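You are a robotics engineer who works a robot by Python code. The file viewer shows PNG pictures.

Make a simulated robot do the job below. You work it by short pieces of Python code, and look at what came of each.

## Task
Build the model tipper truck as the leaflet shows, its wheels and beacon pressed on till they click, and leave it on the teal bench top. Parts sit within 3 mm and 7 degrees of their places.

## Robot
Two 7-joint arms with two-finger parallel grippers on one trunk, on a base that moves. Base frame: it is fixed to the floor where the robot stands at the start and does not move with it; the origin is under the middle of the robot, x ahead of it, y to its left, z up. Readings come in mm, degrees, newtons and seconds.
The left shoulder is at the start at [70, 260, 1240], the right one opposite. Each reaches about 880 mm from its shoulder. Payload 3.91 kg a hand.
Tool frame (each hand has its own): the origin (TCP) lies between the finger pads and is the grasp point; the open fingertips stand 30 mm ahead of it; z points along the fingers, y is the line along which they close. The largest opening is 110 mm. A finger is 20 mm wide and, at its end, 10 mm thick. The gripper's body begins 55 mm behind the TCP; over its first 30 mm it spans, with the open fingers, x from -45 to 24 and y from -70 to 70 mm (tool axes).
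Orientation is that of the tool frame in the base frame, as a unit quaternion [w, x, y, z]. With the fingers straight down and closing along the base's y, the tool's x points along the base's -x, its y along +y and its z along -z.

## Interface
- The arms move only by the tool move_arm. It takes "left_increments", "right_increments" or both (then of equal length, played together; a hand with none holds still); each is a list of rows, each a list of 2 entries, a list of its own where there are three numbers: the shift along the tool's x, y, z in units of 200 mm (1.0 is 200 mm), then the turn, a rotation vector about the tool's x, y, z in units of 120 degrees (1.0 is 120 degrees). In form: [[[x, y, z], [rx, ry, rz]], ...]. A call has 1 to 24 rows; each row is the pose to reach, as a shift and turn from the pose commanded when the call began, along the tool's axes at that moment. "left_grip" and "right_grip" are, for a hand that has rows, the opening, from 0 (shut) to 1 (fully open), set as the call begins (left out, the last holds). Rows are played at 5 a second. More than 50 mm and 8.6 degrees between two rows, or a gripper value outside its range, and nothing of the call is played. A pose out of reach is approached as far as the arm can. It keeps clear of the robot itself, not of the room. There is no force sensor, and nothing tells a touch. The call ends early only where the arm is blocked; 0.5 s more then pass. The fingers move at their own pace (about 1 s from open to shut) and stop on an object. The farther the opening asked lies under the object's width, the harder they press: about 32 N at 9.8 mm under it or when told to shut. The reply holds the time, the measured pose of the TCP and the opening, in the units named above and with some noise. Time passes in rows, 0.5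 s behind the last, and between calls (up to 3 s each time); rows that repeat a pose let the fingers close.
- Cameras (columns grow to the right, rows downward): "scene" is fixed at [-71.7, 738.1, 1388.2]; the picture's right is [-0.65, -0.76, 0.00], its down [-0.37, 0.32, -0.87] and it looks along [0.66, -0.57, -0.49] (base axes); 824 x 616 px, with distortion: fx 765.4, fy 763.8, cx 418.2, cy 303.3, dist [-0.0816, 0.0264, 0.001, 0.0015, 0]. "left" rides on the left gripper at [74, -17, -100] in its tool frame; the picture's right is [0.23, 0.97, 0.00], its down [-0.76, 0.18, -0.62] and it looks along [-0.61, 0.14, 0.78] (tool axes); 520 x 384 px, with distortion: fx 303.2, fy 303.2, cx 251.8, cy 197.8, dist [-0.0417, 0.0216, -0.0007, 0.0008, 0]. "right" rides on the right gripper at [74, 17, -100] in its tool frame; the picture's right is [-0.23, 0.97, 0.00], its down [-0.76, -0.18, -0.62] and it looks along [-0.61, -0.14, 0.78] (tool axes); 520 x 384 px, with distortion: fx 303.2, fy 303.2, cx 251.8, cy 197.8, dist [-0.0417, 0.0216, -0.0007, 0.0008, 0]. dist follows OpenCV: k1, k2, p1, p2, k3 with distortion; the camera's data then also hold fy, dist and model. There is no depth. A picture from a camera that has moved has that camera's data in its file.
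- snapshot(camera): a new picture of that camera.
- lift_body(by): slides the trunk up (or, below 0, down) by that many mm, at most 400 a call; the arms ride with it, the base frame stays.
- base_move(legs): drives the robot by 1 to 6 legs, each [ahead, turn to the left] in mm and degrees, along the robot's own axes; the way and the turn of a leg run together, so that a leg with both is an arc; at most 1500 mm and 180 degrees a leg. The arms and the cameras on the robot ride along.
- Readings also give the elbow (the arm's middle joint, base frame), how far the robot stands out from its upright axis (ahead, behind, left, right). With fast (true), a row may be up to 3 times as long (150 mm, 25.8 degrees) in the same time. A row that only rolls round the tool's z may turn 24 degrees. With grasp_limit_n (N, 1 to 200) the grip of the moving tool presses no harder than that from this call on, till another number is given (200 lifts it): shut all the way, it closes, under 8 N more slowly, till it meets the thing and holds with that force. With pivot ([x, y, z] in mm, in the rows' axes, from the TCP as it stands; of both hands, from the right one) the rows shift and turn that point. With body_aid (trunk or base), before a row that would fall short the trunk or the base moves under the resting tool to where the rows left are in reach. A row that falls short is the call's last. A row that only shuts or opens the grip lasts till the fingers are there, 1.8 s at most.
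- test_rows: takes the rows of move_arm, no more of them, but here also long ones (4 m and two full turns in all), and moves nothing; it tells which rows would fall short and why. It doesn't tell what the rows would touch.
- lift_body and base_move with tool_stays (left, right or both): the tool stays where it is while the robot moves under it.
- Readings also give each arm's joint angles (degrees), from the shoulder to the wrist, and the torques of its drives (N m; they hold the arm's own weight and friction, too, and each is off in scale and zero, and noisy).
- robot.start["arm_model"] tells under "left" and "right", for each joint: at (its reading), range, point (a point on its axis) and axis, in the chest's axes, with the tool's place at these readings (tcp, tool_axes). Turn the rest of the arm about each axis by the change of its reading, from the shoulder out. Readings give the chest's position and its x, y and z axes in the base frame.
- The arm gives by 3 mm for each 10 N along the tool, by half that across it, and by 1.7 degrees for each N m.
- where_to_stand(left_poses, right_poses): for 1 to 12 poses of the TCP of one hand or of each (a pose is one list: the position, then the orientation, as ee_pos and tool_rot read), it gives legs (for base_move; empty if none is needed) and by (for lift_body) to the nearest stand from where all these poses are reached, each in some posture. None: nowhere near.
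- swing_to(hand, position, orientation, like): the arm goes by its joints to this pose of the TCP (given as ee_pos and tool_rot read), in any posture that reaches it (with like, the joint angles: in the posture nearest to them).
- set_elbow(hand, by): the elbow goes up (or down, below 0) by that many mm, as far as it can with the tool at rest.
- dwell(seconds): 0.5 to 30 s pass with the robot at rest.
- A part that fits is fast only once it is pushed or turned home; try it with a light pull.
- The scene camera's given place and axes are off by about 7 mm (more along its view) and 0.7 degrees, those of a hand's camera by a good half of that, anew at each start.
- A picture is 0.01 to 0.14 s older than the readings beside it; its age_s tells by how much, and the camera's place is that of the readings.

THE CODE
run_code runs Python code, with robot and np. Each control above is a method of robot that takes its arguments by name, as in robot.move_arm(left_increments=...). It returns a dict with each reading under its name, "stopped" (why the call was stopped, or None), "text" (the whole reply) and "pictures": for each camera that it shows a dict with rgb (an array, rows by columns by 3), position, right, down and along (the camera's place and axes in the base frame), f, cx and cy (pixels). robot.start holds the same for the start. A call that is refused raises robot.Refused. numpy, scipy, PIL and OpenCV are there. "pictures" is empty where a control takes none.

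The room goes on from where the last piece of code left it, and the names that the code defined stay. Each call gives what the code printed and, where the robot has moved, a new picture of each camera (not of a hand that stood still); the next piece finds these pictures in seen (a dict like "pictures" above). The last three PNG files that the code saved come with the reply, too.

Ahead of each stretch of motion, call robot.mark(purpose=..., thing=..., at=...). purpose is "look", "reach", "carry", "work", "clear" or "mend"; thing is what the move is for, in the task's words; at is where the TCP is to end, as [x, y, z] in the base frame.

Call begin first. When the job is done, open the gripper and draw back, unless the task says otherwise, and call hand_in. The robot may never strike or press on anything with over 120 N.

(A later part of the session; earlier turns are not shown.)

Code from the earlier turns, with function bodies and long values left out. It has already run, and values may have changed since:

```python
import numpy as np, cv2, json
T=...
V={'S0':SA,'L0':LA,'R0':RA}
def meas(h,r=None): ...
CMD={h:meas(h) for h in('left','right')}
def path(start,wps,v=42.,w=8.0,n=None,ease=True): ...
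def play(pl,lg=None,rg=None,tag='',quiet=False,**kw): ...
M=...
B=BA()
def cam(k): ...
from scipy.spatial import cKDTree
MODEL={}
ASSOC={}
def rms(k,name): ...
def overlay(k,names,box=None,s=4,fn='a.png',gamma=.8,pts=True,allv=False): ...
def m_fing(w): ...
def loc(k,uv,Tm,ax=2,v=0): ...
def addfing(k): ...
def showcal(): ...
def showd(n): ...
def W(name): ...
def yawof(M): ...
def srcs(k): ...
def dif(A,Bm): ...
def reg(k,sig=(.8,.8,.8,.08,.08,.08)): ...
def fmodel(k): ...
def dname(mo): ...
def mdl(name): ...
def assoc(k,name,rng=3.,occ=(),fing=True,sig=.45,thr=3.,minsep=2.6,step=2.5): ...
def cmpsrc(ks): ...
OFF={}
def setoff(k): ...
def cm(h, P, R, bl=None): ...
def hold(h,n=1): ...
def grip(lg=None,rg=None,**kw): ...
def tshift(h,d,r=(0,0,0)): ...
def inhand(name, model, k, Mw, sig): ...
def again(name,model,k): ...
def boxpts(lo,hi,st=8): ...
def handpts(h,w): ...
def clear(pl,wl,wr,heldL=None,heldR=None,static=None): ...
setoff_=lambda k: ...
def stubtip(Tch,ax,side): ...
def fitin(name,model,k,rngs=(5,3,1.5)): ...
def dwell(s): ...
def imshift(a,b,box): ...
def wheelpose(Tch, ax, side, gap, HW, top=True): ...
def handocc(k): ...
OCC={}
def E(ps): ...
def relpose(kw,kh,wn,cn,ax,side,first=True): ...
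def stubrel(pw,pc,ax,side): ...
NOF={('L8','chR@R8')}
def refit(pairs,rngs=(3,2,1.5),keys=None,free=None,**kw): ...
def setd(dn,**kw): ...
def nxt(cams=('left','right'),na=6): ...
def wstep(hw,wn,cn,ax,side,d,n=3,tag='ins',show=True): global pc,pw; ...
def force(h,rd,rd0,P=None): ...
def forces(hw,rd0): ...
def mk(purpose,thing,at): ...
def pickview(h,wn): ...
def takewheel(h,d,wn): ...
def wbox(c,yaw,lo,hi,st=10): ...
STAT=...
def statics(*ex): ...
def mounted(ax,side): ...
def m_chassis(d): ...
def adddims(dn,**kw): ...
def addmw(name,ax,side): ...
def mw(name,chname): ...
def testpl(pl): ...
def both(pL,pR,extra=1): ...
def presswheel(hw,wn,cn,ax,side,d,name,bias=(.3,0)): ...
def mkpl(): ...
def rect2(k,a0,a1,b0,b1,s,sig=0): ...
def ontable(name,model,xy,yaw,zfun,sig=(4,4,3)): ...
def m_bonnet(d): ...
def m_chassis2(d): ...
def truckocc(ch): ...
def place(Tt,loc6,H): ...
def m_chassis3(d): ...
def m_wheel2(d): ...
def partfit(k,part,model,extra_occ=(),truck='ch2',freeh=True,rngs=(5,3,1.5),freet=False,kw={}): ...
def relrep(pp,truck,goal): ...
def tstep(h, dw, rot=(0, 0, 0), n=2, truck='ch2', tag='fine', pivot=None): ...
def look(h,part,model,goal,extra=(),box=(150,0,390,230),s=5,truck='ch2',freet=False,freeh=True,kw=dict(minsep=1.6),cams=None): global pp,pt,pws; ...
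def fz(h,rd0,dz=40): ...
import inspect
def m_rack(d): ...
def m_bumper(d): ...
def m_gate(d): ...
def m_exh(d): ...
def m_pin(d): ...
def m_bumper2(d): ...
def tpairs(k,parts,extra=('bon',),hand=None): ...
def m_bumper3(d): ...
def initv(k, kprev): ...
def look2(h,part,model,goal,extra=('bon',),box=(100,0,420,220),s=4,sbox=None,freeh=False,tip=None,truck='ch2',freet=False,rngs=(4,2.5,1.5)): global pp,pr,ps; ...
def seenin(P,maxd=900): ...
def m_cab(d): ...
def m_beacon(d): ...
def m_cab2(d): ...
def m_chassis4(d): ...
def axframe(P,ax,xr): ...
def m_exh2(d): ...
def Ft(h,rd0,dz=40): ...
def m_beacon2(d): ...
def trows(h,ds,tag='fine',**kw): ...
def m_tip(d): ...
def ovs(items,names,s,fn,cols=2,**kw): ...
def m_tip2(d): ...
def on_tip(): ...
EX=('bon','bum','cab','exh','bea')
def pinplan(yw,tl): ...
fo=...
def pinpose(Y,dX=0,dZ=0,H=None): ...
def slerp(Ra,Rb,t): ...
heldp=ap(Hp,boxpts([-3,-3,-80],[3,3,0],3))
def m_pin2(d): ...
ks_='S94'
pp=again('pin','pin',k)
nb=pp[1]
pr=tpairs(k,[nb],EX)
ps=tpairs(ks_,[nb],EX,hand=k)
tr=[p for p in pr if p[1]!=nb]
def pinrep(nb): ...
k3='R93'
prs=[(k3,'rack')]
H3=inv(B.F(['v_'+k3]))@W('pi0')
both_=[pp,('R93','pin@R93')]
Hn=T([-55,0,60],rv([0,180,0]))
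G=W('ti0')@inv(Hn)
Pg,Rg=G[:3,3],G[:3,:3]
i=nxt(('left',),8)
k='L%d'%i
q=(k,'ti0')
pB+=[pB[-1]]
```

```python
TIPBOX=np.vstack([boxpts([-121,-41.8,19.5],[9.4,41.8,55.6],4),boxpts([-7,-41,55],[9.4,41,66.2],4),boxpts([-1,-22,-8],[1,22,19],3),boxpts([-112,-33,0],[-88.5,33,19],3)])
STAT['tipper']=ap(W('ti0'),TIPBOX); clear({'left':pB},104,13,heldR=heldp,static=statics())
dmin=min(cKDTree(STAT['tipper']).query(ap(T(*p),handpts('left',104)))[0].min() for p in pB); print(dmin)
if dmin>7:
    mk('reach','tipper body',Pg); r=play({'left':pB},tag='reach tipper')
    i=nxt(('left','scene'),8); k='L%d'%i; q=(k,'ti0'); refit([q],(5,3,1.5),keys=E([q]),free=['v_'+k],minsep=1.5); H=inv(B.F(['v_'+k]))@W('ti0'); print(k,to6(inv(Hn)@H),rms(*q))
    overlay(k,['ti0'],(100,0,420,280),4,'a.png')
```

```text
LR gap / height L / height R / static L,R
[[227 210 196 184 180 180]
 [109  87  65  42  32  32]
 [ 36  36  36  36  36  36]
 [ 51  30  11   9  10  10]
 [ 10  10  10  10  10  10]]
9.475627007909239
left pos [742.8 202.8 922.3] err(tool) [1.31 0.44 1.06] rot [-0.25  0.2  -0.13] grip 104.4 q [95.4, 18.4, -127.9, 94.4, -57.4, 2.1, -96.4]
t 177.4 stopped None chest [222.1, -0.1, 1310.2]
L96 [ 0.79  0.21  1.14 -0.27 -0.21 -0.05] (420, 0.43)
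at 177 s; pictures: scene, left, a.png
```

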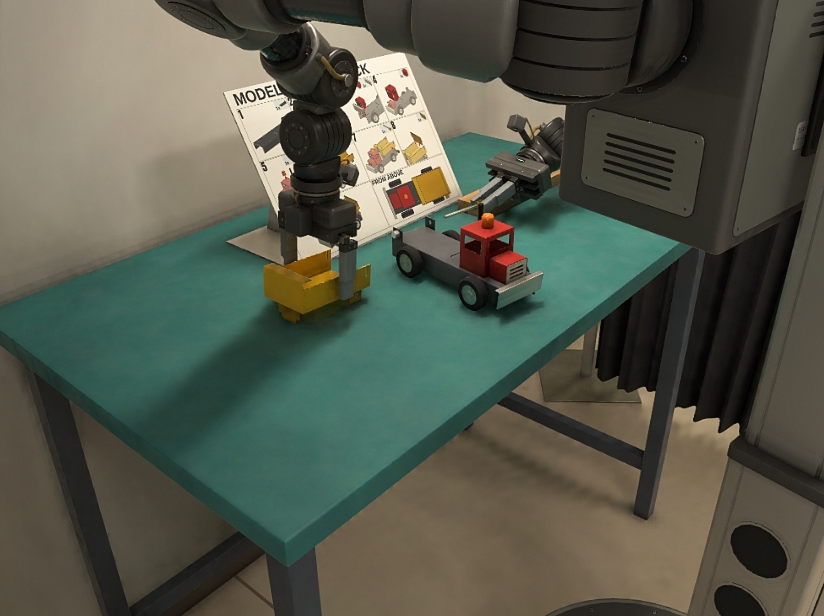

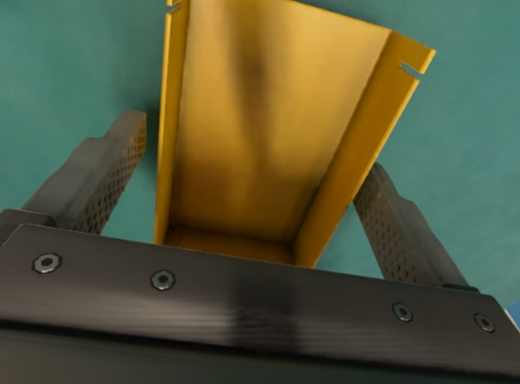

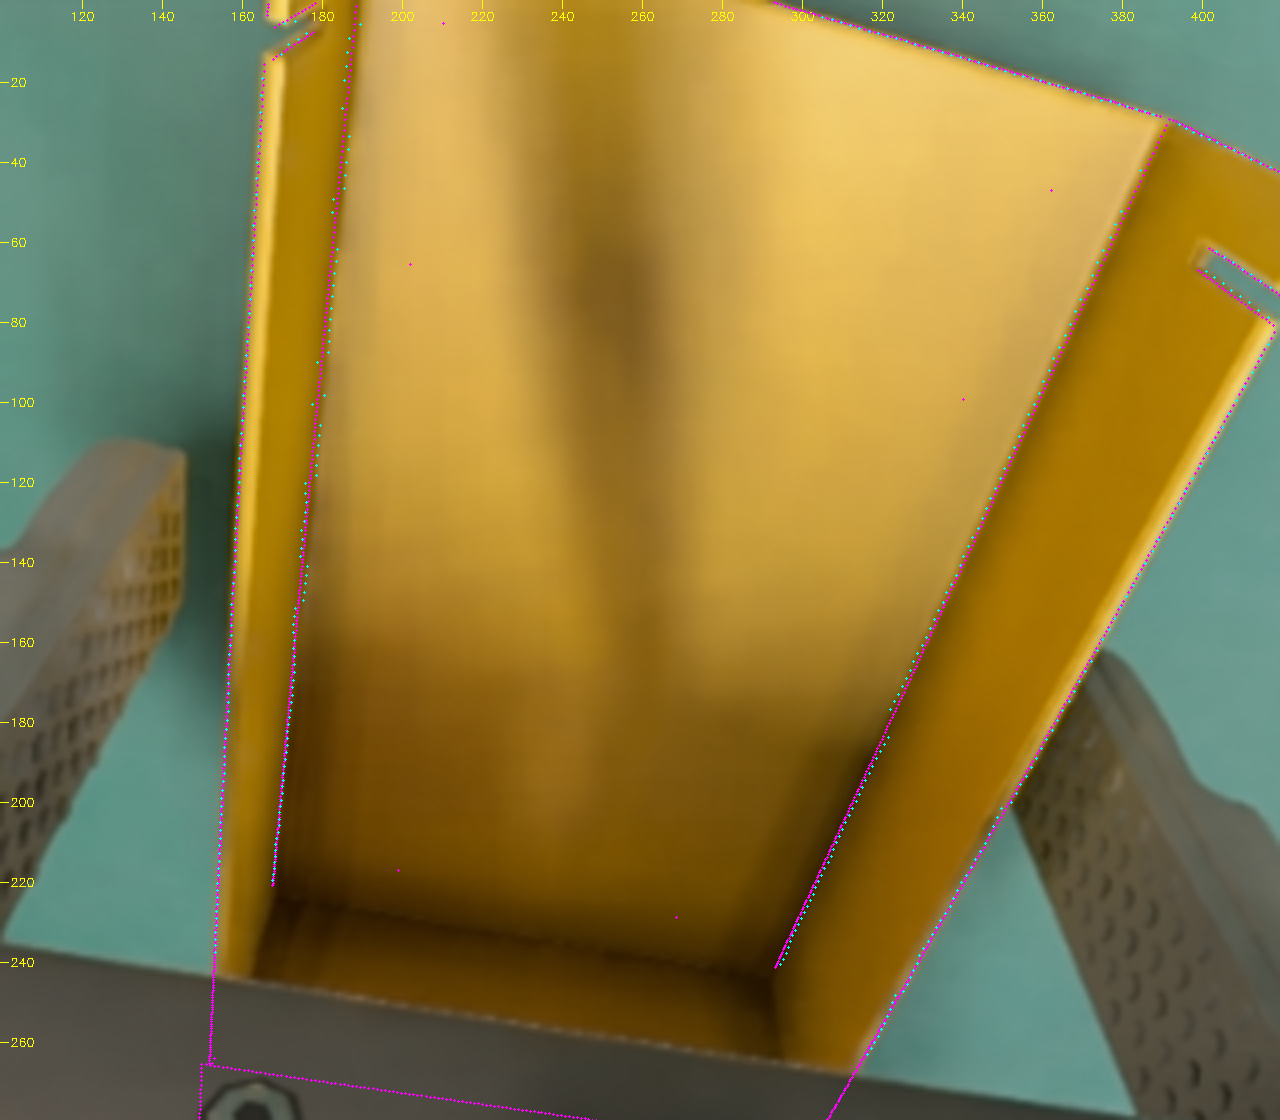

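```python
r=play({'left':hold('left',3)},lg=0,tag='grip tipper')
i=nxt(('left','scene'),8); kg='L%d'%i
def m_tip3(d):
    m=m_tip2(d); w,zf,xf,xr,t=[d[k] for k in('w','zf','xf','xr','t')]
    m.L=[l for l in m.L if not(abs(l[3]-.5)<1e-6)]
    for s in(1,-1): m.line((xf-3,s*(w-t),zf+t),(xr,s*(w-t),zf+t),w=.45)
    return m
MODEL['tip']=m_tip3; adddims('d_tip',t=(1.5,.3))
tp_=[(k_,'ti0') for k_ in('S0','S53','L0','L1','L2','L4','L53','R8','L27','L95','L96')]
refit(tp_,(2,1.5),keys=E(tp_)+['ti0_on','lugmid'],free=['ti0','d_tip','v_L53','v_L2','v_L4','v_L27','v_L95','v_L96'],minsep=1.5,step=1.5); showd('d_tip'); print([rms(*p) for p in tp_],B.x['v_L96'])
H=inv(B.F(['v_L96']))@W('ti0'); B.frame('h_tip',H,[1,.6,.7,.4,.6,.4]); p=fitin('tip','tip',kg,(3,2,1.5)); print(to6(inv(Hn)@B.F(['h_tip'])),B.sd('h_tip'))
Ht=B.F(['h_tip']); GT=[-125.7,0,0]; OFF['left']=np.array([1.2,0,.5,0,0,0])
Ph,Rh=place(W('ch2'),[GT[0]-1.0,0,24],Ht); print(Ph)
P0,R0_=CMD['left']; STAT.pop('tipper')
p1=path(CMD['left'],[(P0+[0,0,16],R0_)],n=1,ease=False)
p2=path(p1[-1],[(P0+[-3,-15,66],slerp(R0_,Rh,.22),25),cm('left',Ph+[12,95,16],Rh,30),cm('left',Ph+[8,6,13],Rh,8),cm('left',Ph,Rh)],v=32,w=7.5)
pl={'left':p1+p2+[p2[-1]]}; print(np.array([p[0] for p in pl['left']]).round(0).T); testpl(pl)
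heldt=ap(Ht,TIPBOX); clear(pl,84,13,heldL=heldt,heldR=heldp,static=statics())
```

```text
left pos [742.3 202.4 922.3] err(tool) [1.63 1.   1.03] rot [-0.16  0.13  0.03] grip 83.0 q [95.4, 18.4, -127.8, 94.5, -57.5, 2.0, -96.2]
t 178.6 stopped None chest [222.1, 0.0, 1310.2]
d_tip {'xf': '9.60(0.25)', 'xr': '-120.77(0.25)', 'w': '41.77(0.05)', 'wc': '40.57(0.08)', 'zf': '19.93(0.19)', 'zs': '55.72(0.21)', 'zc': '66.06(0.22)', 'cl': '16.58(0.10)', 'sw': '22.05(0.36)', 'tw': '14.80(0.40)', 'td': '7.90(0.24)', 'ly': '32.35(0.27)', 'l0': '-88.47(0.45)', 'l1': '-111.65(0.43)', 'lz': '-0.01(0.10)', 'hx': '-100.10(0.34)', 'hz': '10.07(0.38)', 'hr': '3.36(0.20)', 'gx': '-112.26(0.26)', 'gd': '16.00(2.00)', 'rb': '2.22(0.22)', 'gw': '1.86(0.08)', 't': '1.94(0.09)'}
[(300, 0.41), (289, 0.35), (195, 0.36), (230, 0.32), (341, 0.14), (144, 0.2), (662, 0.3), (150, 0.8), (383, 0.44), (662, 0.3), (713, 0.31)] [-0.07 -0.06  0.34 -0.04  0.04  0.04]
L97 tip in tool [-55.51  -0.14  58.66] rot [-0.18 -0.06  0.09] (371, 0.29)
[ 0.51 -0.14  1.34 -0.35 -0.29  0.04] [0.06 0.14 0.17 0.16 0.1  0.06]
[726.03   0.23 988.89]
[[ 743.  742.  741.  740.  740.  739.  739.  739.  738.  738.  737.  737.  736.  734.  731.  725.  725.]
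 [ 204.  201.  195.  187.  177.  167.  156.  146.  135.  124.  112.   96.   67.   36.    6.    0.    0.]
 [ 939.  951.  970.  983.  989.  993.  995.  996.  998. 1000. 1001. 1003. 1003. 1002.  999.  988.  988.]]
17 rows: every row is in reach
LR gap / height L / height R / static L,R
[[188 192 187 177 167 157 148 141 135 131 128 119  96  69  40  30  30]
 [ 16  27  46  58  65  68  69  70  72  73  74  76  76  75  72  61  61]
 [ 36  36  36  36  36  36  36  36  36  36  36  36  36  36  36  36  36]
 [ 60  62  68  66  62  57  51  46  42  38  33  26  19  18  14   4   4]
 [ 10  10  10  10  10  10  10  10  10  10  10  10  10  10  10  10  10]]
at 179 s; pictures: scene, left
```

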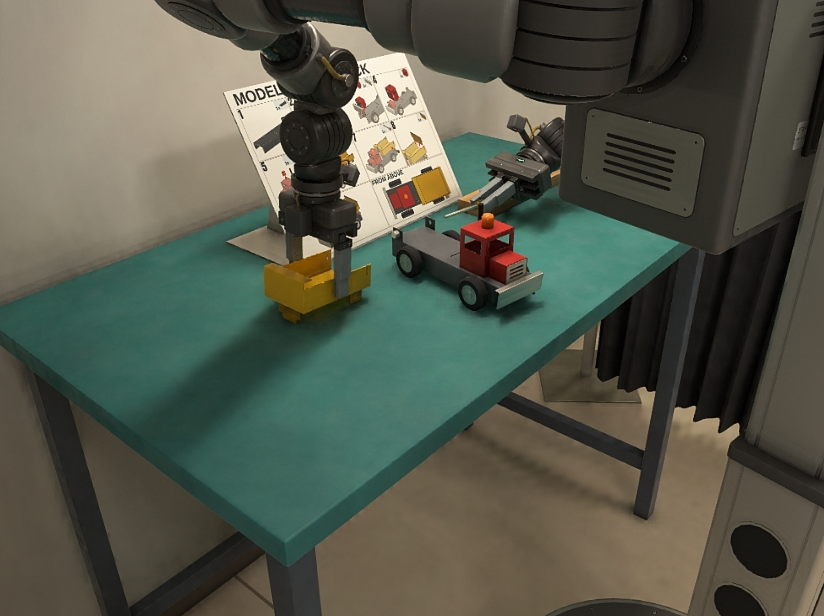

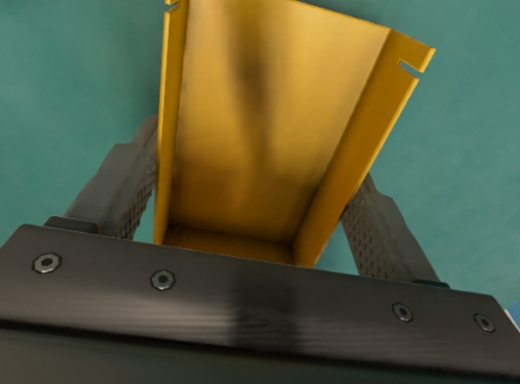

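```python
mk('carry','tipper body',Ph+[-1,0,-24]); r=play(pl,tag='carry tipper')
i=nxt(('left','right','scene'),8); kl,kr,ks_='L%d'%i,'R%d'%i,'S%d'%i; print(i)
pp=again('tip','tip',kl); nt=pp[1]; refit([pp],(2,1.5),keys=E([pp]),free=['h_tip'],minsep=1.5); print(to6(inv(Hn)@B.F(['h_tip'])),rms(*pp)); relrep(pp,'ch2',GT)
overlay(kr,[nt,'ch2'],(70,0,290,110),6,'a.png',pts=False); overlay(ks_,[nt,'ch2'],(375,160,500,280),10,'b.png',pts=False)
```

```text
left pos [727.2  -2.6 986.8] err(tool) [2.35 2.82 1.63] rot [-0.03  0.11  0.19] grip 83.0 q [94.4, -2.1, -110.4, 85.7, -69.3, 5.3, -1.8]
t 182.4 stopped None chest [222.7, -0.5, 1312.8]
98
[ 0.5  -0.13  1.31 -0.21 -0.29  0.01] (374, 0.62)
L98 part - goal (truck axes) [-0.76  1.17 22.16  0.25  0.11 -0.19] tool move [-0.92 -1.34 22.14] (374, 0.62) None
at 182 s; pictures: scene, left, a.png, b.png
```

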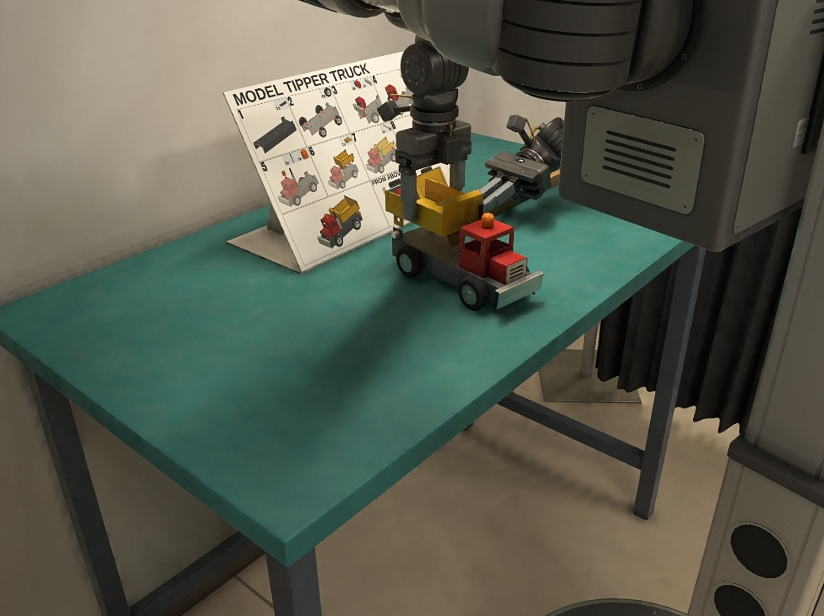

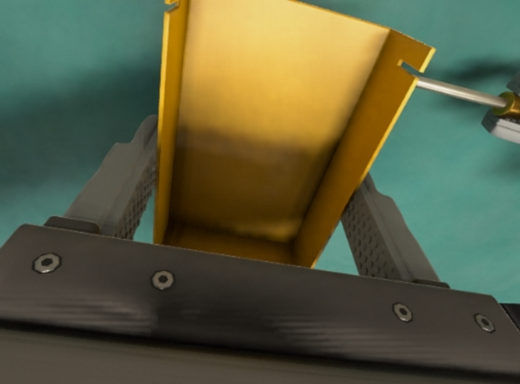

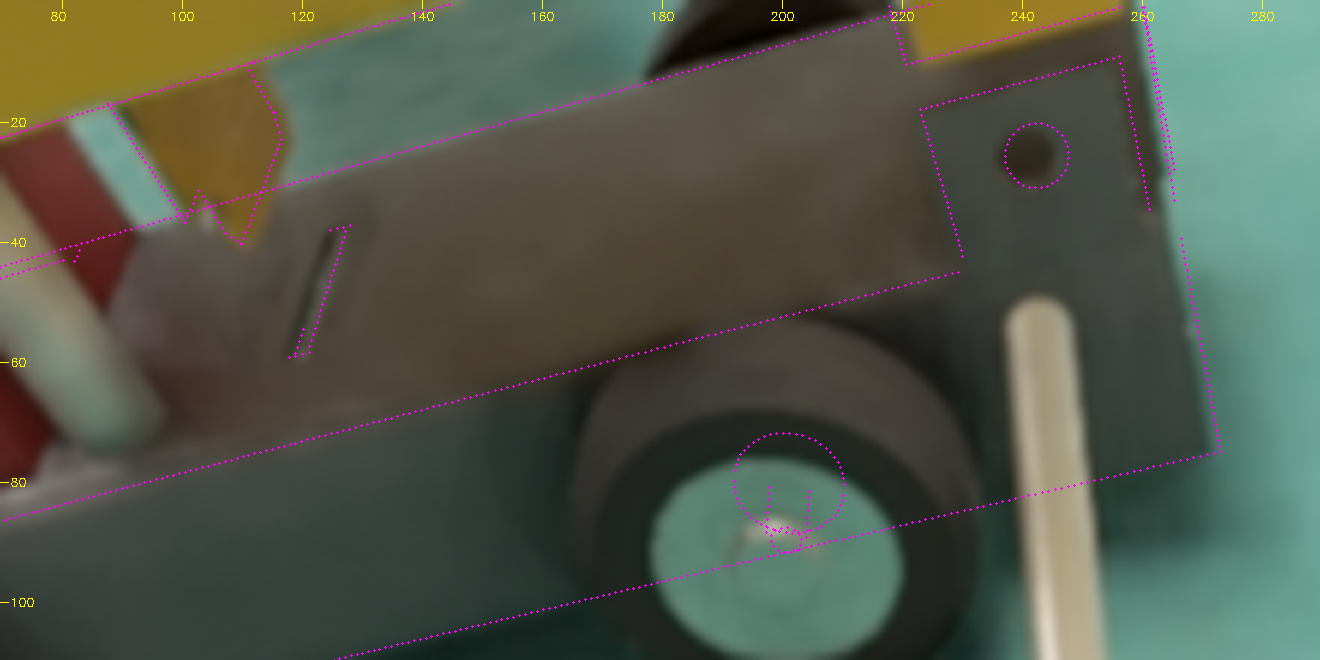

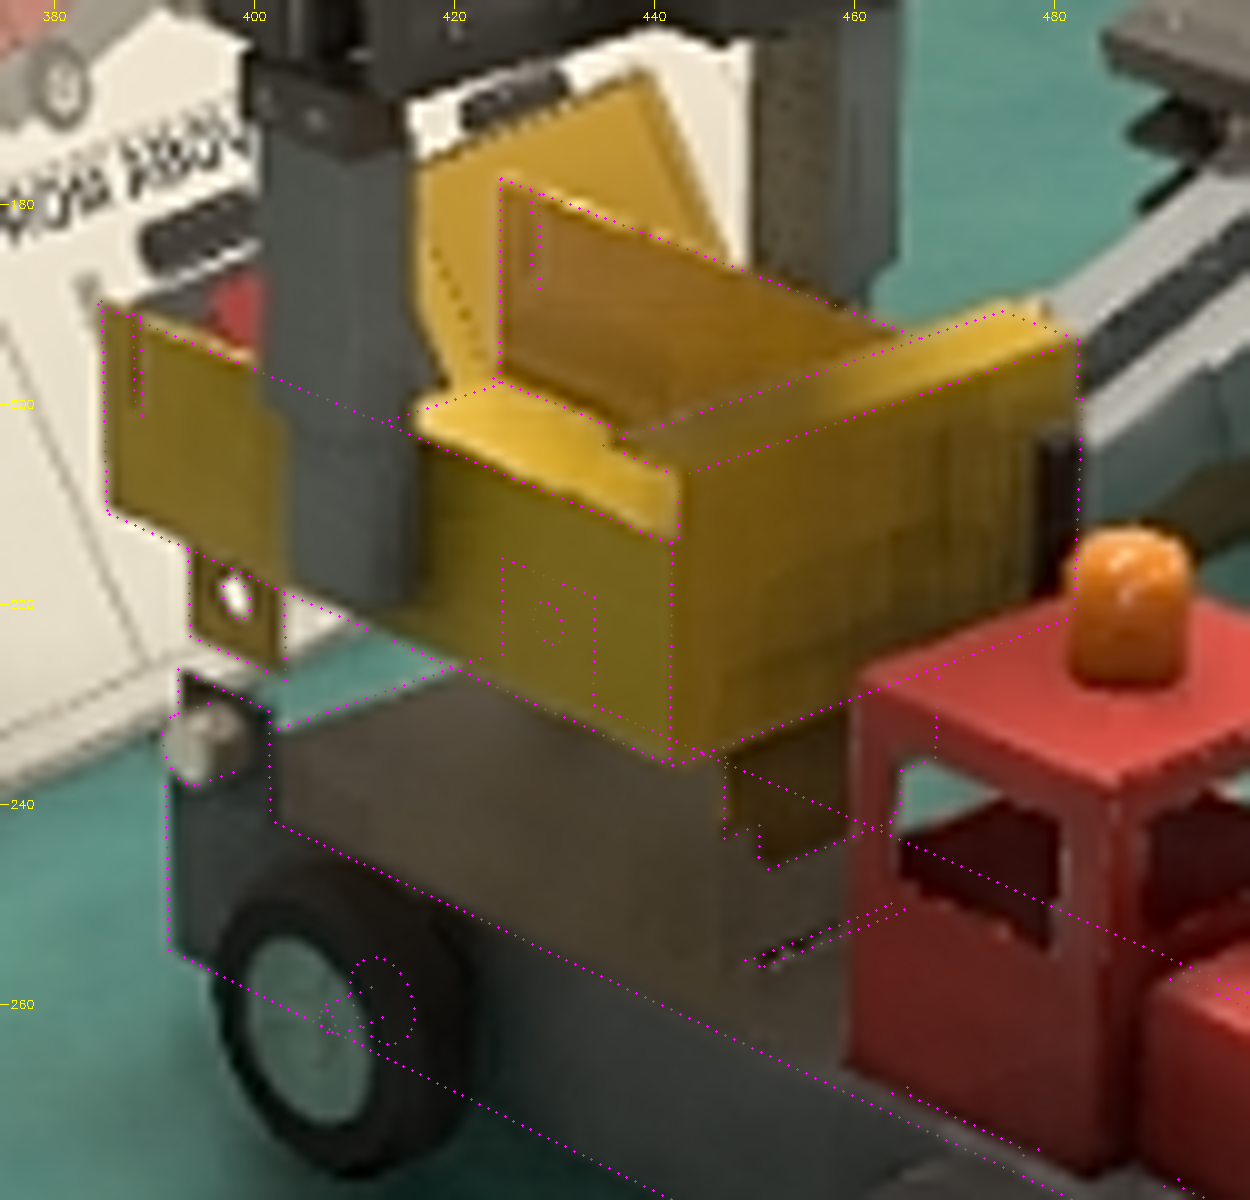

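```python
def nof(p): (NOF.add(p) if isinstance(NOF,set) else NOF.append(p))
TIPPTS=[[0,0,-7.9],[-89,32.35,0],[-111,32.35,0],[-100.1,0,10.07]]
def fit3(i,kprevL=None,kprevR='R94',free_extra=(),extra_pairs=(),extra_keys=(),rngs=(3,2,1.5),show=True):
    kl,kr,ks_='L%d'%i,'R%d'%i,'S%d'%i
    if kprevL: initv(kl,kprevL)
    if kprevR: initv(kr,kprevR)
    pt=again('tip','tip',kl); nt=pt[1]; pn=again('pin','pin',kr); nb=pn[1]
    pr=tpairs(kr,[nt,nb],EX,hand=kl); ps=[p for p in tpairs(ks_,[nt,nb],EX,hand=kl) if p[1]!=nb]; nof(pn); OCC[pn]=[fo(kr),'ch2',nt]
    OCC[(kl,nb)]=[nt,fo(kr)]; OCC[pt]=[]; pls=[pt,(kl,nb)]
    tr=[p for p in pr if p[1] not in(nt,nb)]; refit(tr,(3,1.5),keys=E(tr),free=['v_'+kr],minsep=1.5)
    al=pr+ps+pls+list(extra_pairs)
    refit(al,rngs,keys=E(al)+list(extra_keys),free=['v_'+kl,'v_'+kr]+list(free_extra),minsep=1.3,step=1.3)
    Mx=inv(W('ch2'))@W(nt); e=to6(inv(T(GT,np.eye(3)))@Mx); print(i,'tipper - goal',e,'sd',B.sd('v_'+kl)[:3]); print('  tab tip, lug corners, hole',ap(Mx,TIPPTS).round(2).tolist())
    print('  rms',[(p[0][0],p[1][:3],rms(*p)) for p in al if p[1] in(nt,nb,'ch2') and p[0][1:]==str(i)])
    print('  L fit-cmd',dif(T(*V[kl]['rd']['cmd']['left']),B.F(['v_'+kl])),'R fit-cmd',dif(T(*V[kr]['rd']['cmd']['right']),B.F(['v_'+kr]))[:3])
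    if show: overlay(kr,[nt,'ch2',nb],(70,0,290,110),6,'a.png'); overlay(ks_,[nt,'ch2'],(380,190,470,270),14,'b.png')
    return e,nt,nb
e,nt,nb=fit3(98,free_extra=['d_tip','ti0','h_tip','v_L96','v_L95'],extra_pairs=[(k_,'ti0') for k_ in('S0','S53','L0','L1','L2','L95','L96')],extra_keys=['ti0_on','lugmid']); showd('d_tip'); pinrep(nb)
```

```text
98 tipper - goal [-2.15  1.54 21.64  0.53  0.3  -0.24] sd [0.13 0.13 0.18]
  tab tip, lug corners, hole [[-127.89, 1.61, 13.75], [-216.71, 34.26, 22.42], [-238.71, 34.36, 22.53], [-227.89, 1.87, 32.25]]
  rms [('R', 'ch2', (273, 0.37)), ('R', 'tip', (145, 0.17)), ('R', 'pin', (158, 0.32)), ('S', 'ch2', (127, 0.48)), ('S', 'tip', (214, 0.38)), ('L', 'tip', (717, 0.62)), ('L', 'pin', (164, 1.42))]
  L fit-cmd [ 1.76 -1.37 -1.06 -0.16 -0.16 -0.24] R fit-cmd [1.16 0.23 0.73]
d_tip {'xf': '10.19(0.14)', 'xr': '-120.39(0.15)', 'w': '41.83(0.05)', 'wc': '40.58(0.10)', 'zf': '20.12(0.16)', 'zs': '55.90(0.18)', 'zc': '67.14(0.19)', 'cl': '17.17(0.13)', 'sw': '21.97(0.21)', 'tw': '15.24(0.29)', 'td': '7.92(0.19)', 'ly': '32.35(0.23)', 'l0': '-88.18(0.38)', 'l1': '-111.19(0.36)', 'lz': '-0.01(0.10)', 'hx': '-99.76(0.30)', 'hz': '10.09(0.36)', 'hr': '3.32(0.19)', 'gx': '-111.94(0.15)', 'gd': '16.01(2.00)', 'rb': '2.61(0.23)', 'gw': '1.89(0.06)', 't': '1.87(0.09)'}
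  head Y 141.02 tip Y 66.87 | axis error (X,Z) at tip [-0.04  0.68] at left lug [0.2  0.79] at right lug [0.74 1.01] slope deg [0.45 0.18]
at 182 s; pictures: a.png, b.png
```

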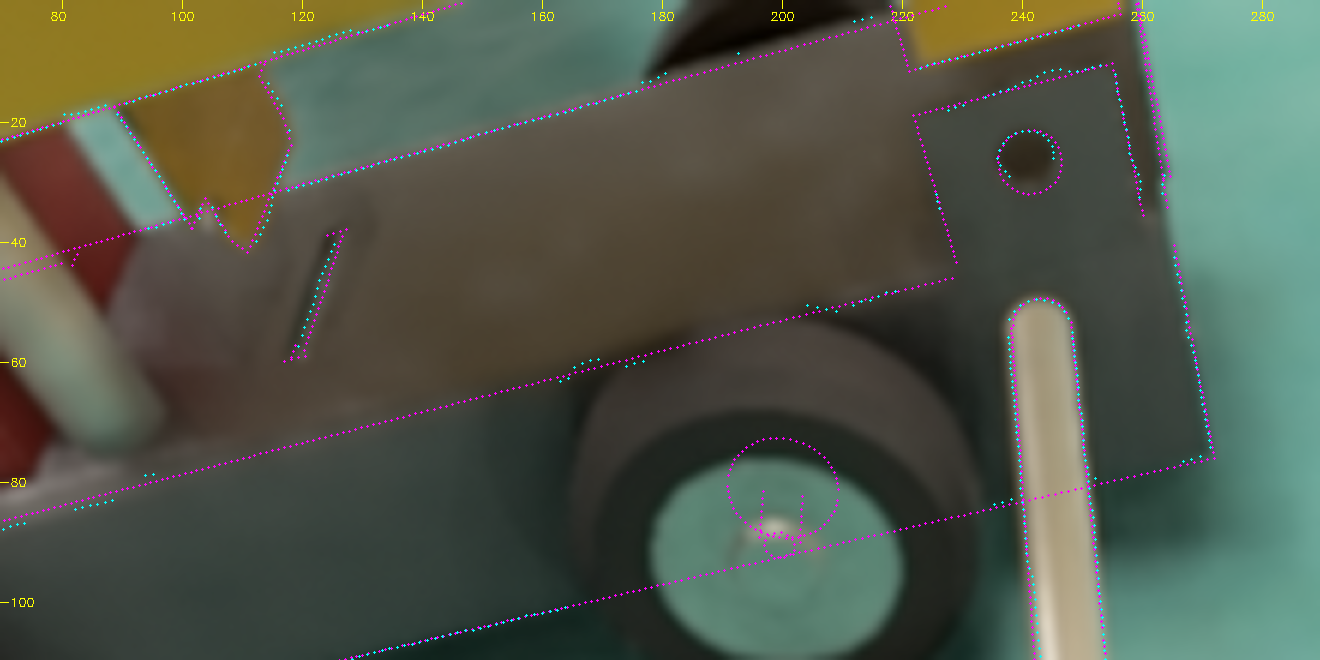

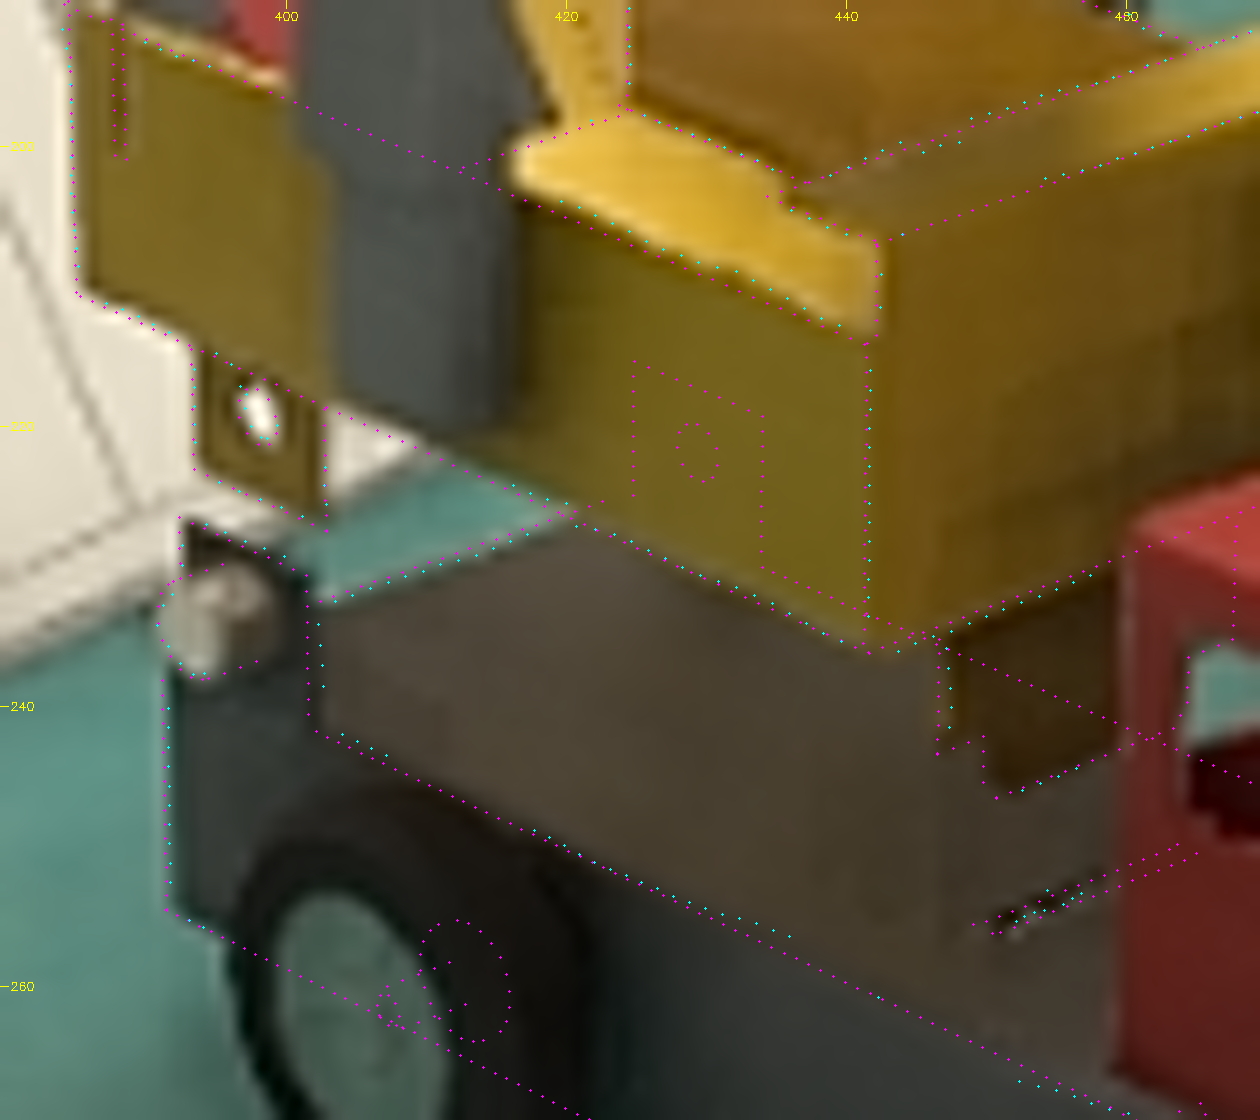

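```python
overlay('L98',[nt,nb],(330,0,520,150),7,'c.png')
src=inspect.getsource(fit3).replace("pls=[pt,(kl,nb)]","pls=[pt]"); exec(src)
B.obs.pop(('e','L98',nb),None)
e,nt,nb=fit3(98,kprevR=None,free_extra=['h_tip'],show=False); print(to6(inv(Hn)@B.F(['h_tip'])))
overlay('L98',[nt],(130,0,450,280),4,'a.png')
```

```text
98 tipper - goal [-2.32  1.86 21.65  0.6   0.29 -0.17] sd [0.13 0.15 0.12]
  tab tip, lug corners, hole [[-128.06, 1.94, 13.75], [-216.92, 34.47, 22.43], [-238.92, 34.54, 22.54], [-228.07, 2.05, 32.22]]
  rms [('R', 'ch2', (278, 0.43)), ('R', 'tip', (144, 0.14)), ('R', 'pin', (159, 0.32)), ('S', 'ch2', (127, 0.48)), ('S', 'tip', (215, 0.33)), ('L', 'tip', (716, 0.6))]
  L fit-cmd [ 1.94 -1.58 -1.07 -0.17 -0.17 -0.16] R fit-cmd [1.08 0.3  0.71]
[ 0.1   0.12  0.73  0.08 -0.18  0.04]
at 182 s; pictures: c.png, a.png
```

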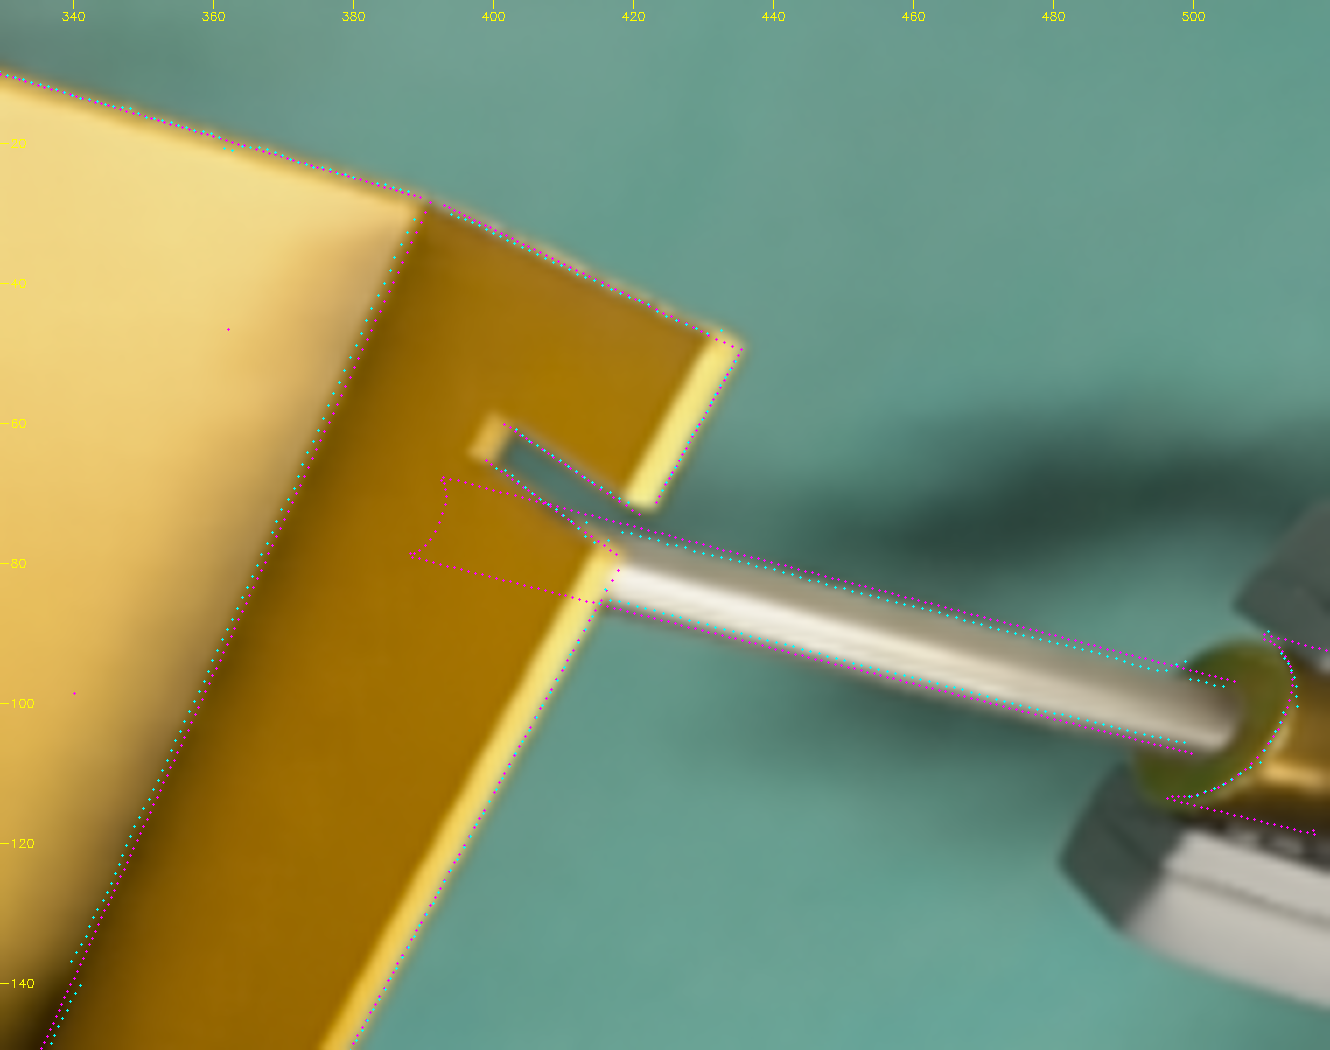

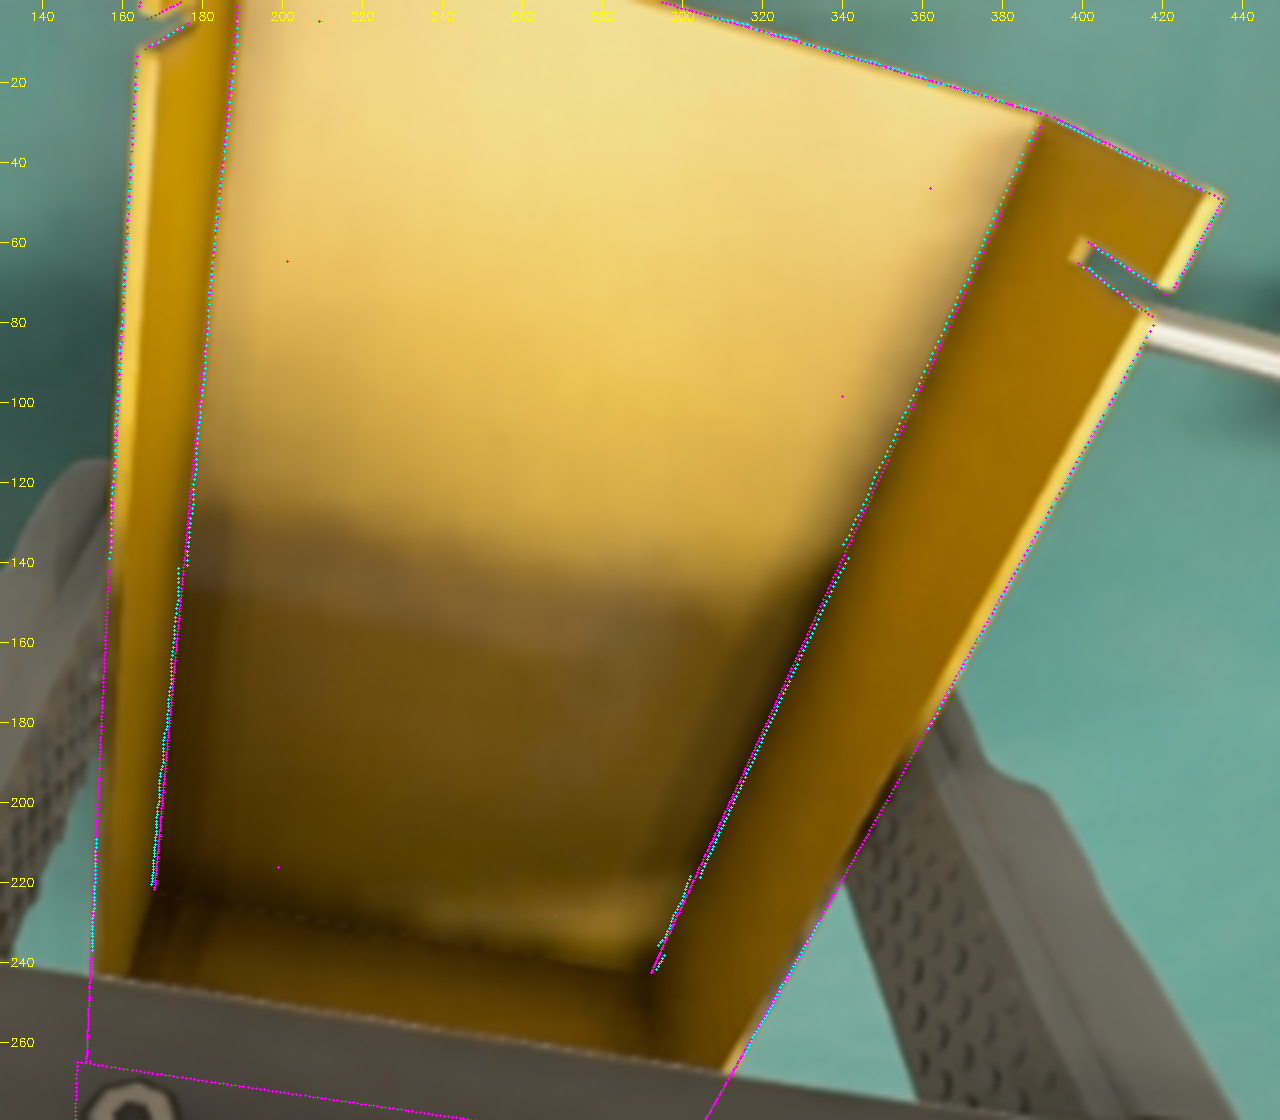

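```python
pv=ap(W(nt),[[-55,0,0]])[0]
r=tstep('left',[1.85,-.75,-2.8],(-.35,-.25,.12),n=2,pivot=pv)
i=nxt(('left','right','scene'),8); e,nt,nb=fit3(i,kprevL='L98',kprevR='R98')
```

```text
99 tipper - goal [-0.65  2.11 19.68  0.23 -0.13  0.4 ] sd [0.11 0.13 0.07]
  tab tip, lug corners, hole [[-126.33, 2.14, 11.78], [-215.57, 33.84, 19.61], [-237.57, 33.69, 19.57], [-226.47, 1.37, 29.53]]
  rms [('R', 'ch2', (302, 0.58)), ('R', 'tip', (172, 0.26)), ('R', 'pin', (159, 0.31)), ('S', 'ch2', (128, 0.44)), ('S', 'tip', (221, 0.31)), ('L', 'tip', (716, 0.57))]
  L fit-cmd [ 2.28 -2.03 -0.66 -0.16 -0.01  0.28] R fit-cmd [ 1.05 -0.02  0.41]
at 183 s; pictures: scene, a.png, b.png
```

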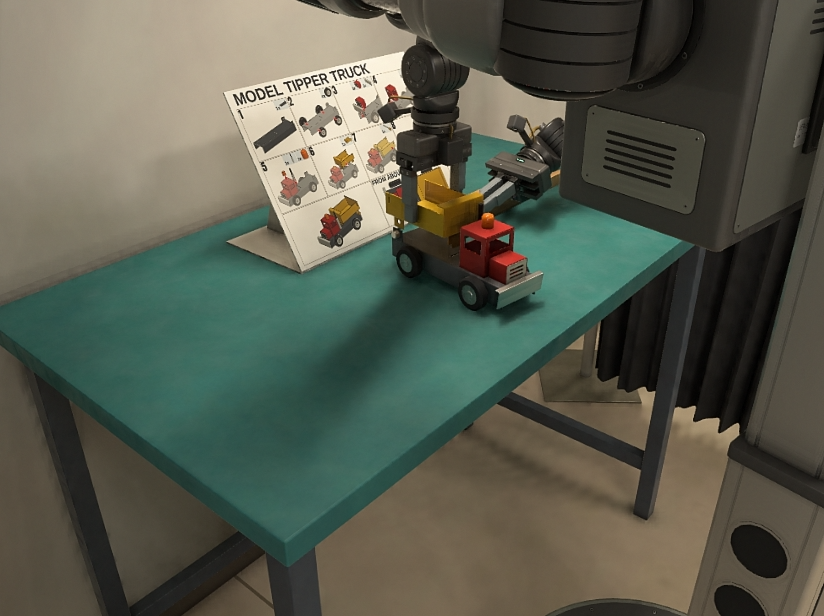

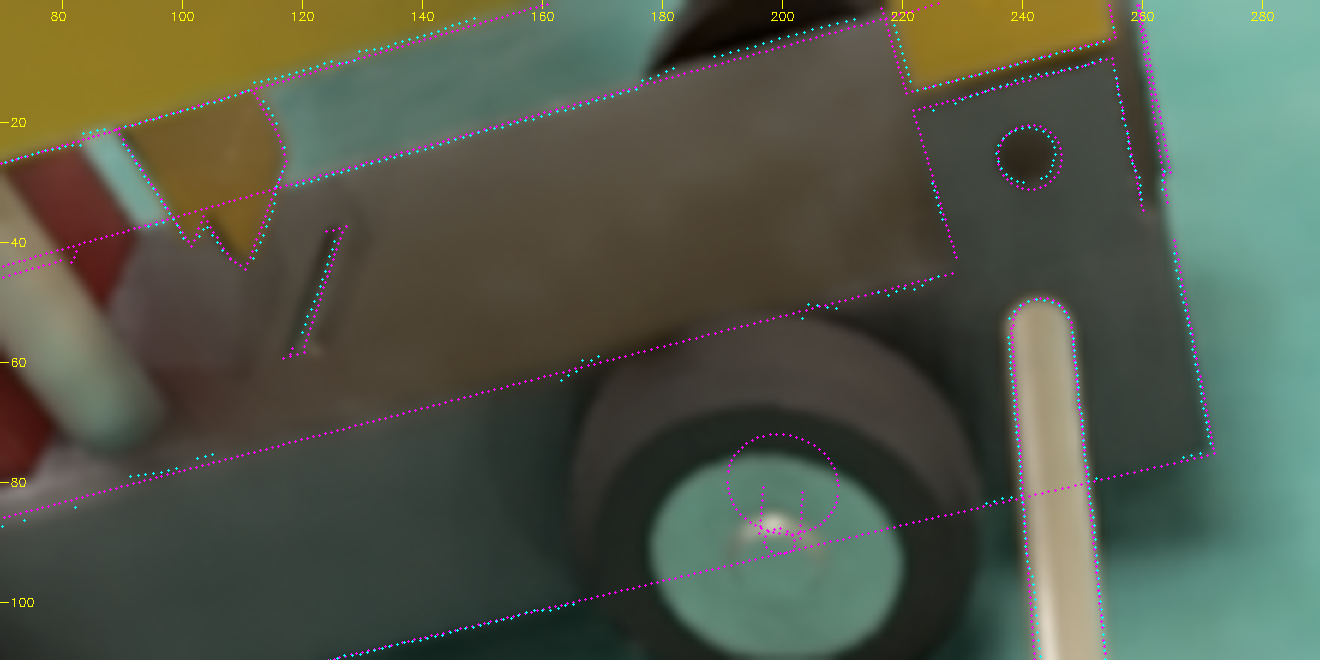

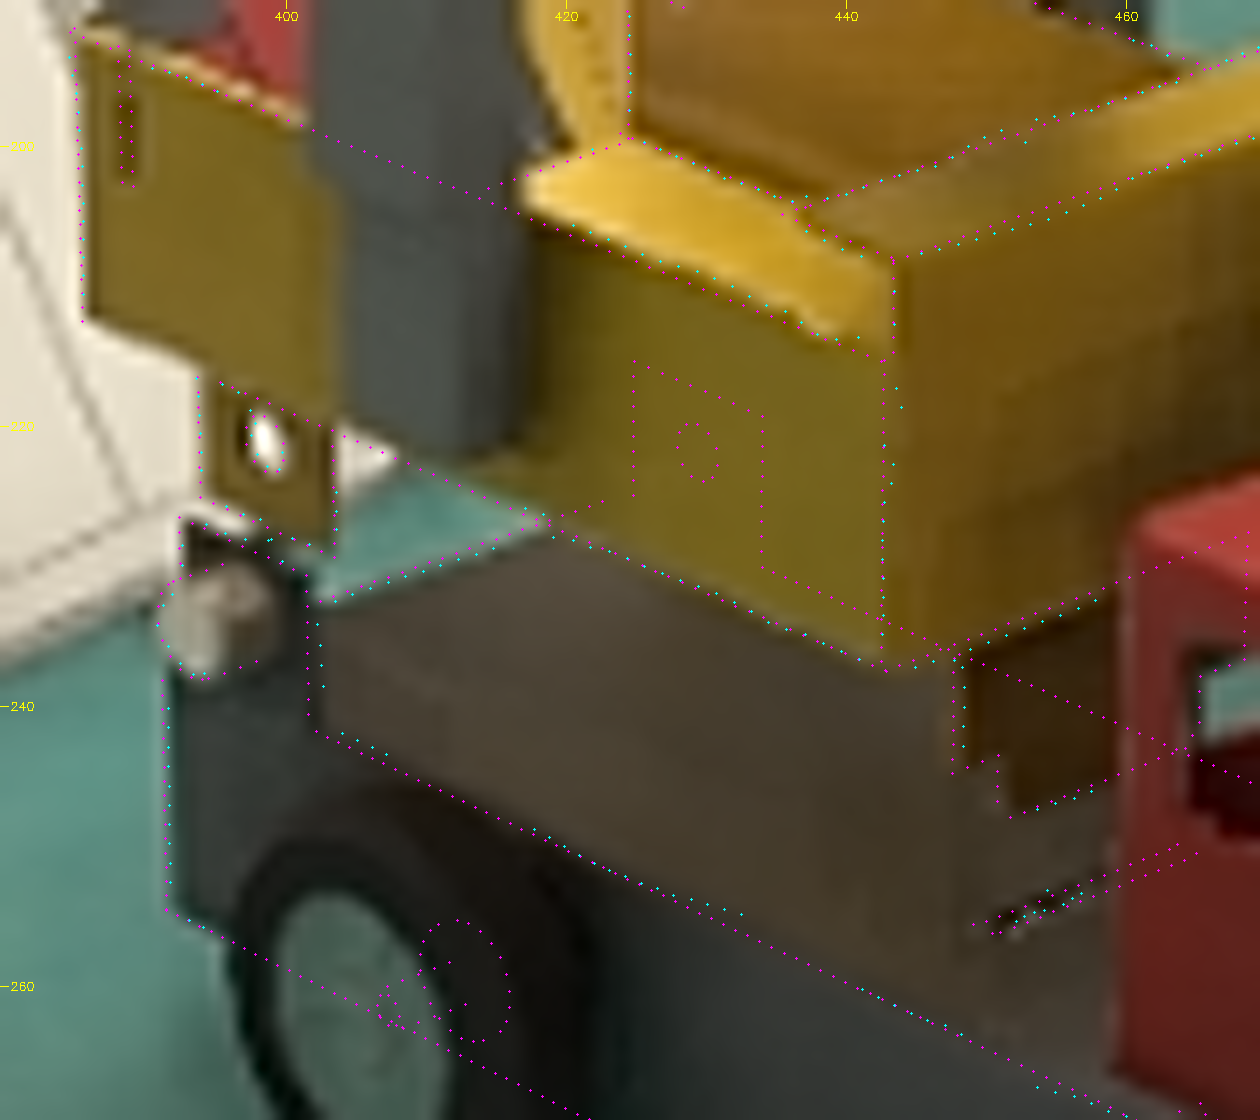

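```python
print(B.x['ch2'],B.sg['ch2'],to6(W('ch2'))); xch=B.x['ch2'].copy()
B.T0['ch2']=W('ch2').copy(); B.x['ch2'][:]=0; B.mu['ch2'][:]=0; B.sg['ch2'][:]=[.8,.6,.15,.08,.05,.2]
e,nt,nb=fit3(99,kprevL=None,kprevR=None,free_extra=['ch2'],show=False,rngs=(1.5,1.5)); print(B.x['ch2'],B.sd('ch2'))
rdl=V['L99']['rd']; print('reading - cmd',dif(T(*rdl['cmd']['left']),T(*meas('left',rdl))), 'camera data - cmd',dif(T(*rdl['cmd']['left']),B.T0['v_L99']))
```

```text
[-0.09  0.2  -0.27 -0.05 -0.    0.03] [2.  2.  0.5 0.2 0.2 1. ] [ 544.37   -0.8   905.4     0.27   -0.11 -179.77]
99 tipper - goal [-0.67  2.11 19.79  0.06 -0.11  0.5 ] sd [0.21 0.22 0.14]
  tab tip, lug corners, hole [[-126.36, 2.12, 11.89], [-215.65, 33.68, 19.66], [-237.65, 33.49, 19.62], [-226.49, 1.23, 29.68]]
  rms [('R', 'ch2', (293, 0.37)), ('R', 'tip', (172, 0.36)), ('R', 'pin', (159, 0.31)), ('S', 'ch2', (128, 0.28)), ('S', 'tip', (220, 0.27)), ('L', 'tip', (716, 0.57))]
  L fit-cmd [ 2.   -2.04 -0.7  -0.16  0.05  0.29] R fit-cmd [ 0.54 -0.15  0.4 ]
[ 0.39 -0.13  0.07  0.17 -0.08 -0.09] [0.18 0.2  0.12 0.05 0.03 0.05]
reading - cmd [ 2.45 -2.79 -0.71 -0.04  0.1   0.26] camera data - cmd [ 1.6  -1.91 -0.48 -0.02  0.03  0.25]
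at 183 s; pictures: none, as the robot has not moved
```

```python
pv=ap(W(nt),[[-55,0,0]])[0]
r=tstep('left',[.45,-1.35,-.5],(0,0,-.32),n=1,pivot=pv)
i=nxt(('left','right','scene'),8); e,nt,nb=fit3(i,kprevL='L99',kprevR='R99',show=False)
```

```text
100 tipper - goal [ 0.   -0.59 20.2   0.03 -0.07 -0.08] sd [0.11 0.13 0.07]
  tab tip, lug corners, hole [[-125.69, -0.58, 12.3], [-214.65, 31.88, 20.1], [-236.65, 31.91, 20.07], [-225.81, -0.46, 30.14]]
  rms [('R', 'ch2', (288, 0.38)), ('R', 'tip', (151, 0.29)), ('R', 'pin', (160, 0.3)), ('S', 'ch2', (132, 0.3)), ('S', 'tip', (214, 0.32)), ('L', 'tip', (716, 0.54))]
  L fit-cmd [ 1.72 -1.29  0.24 -0.12  0.02  0.04] R fit-cmd [ 0.53 -0.04  0.53]
at 184 s; pictures: scene
```

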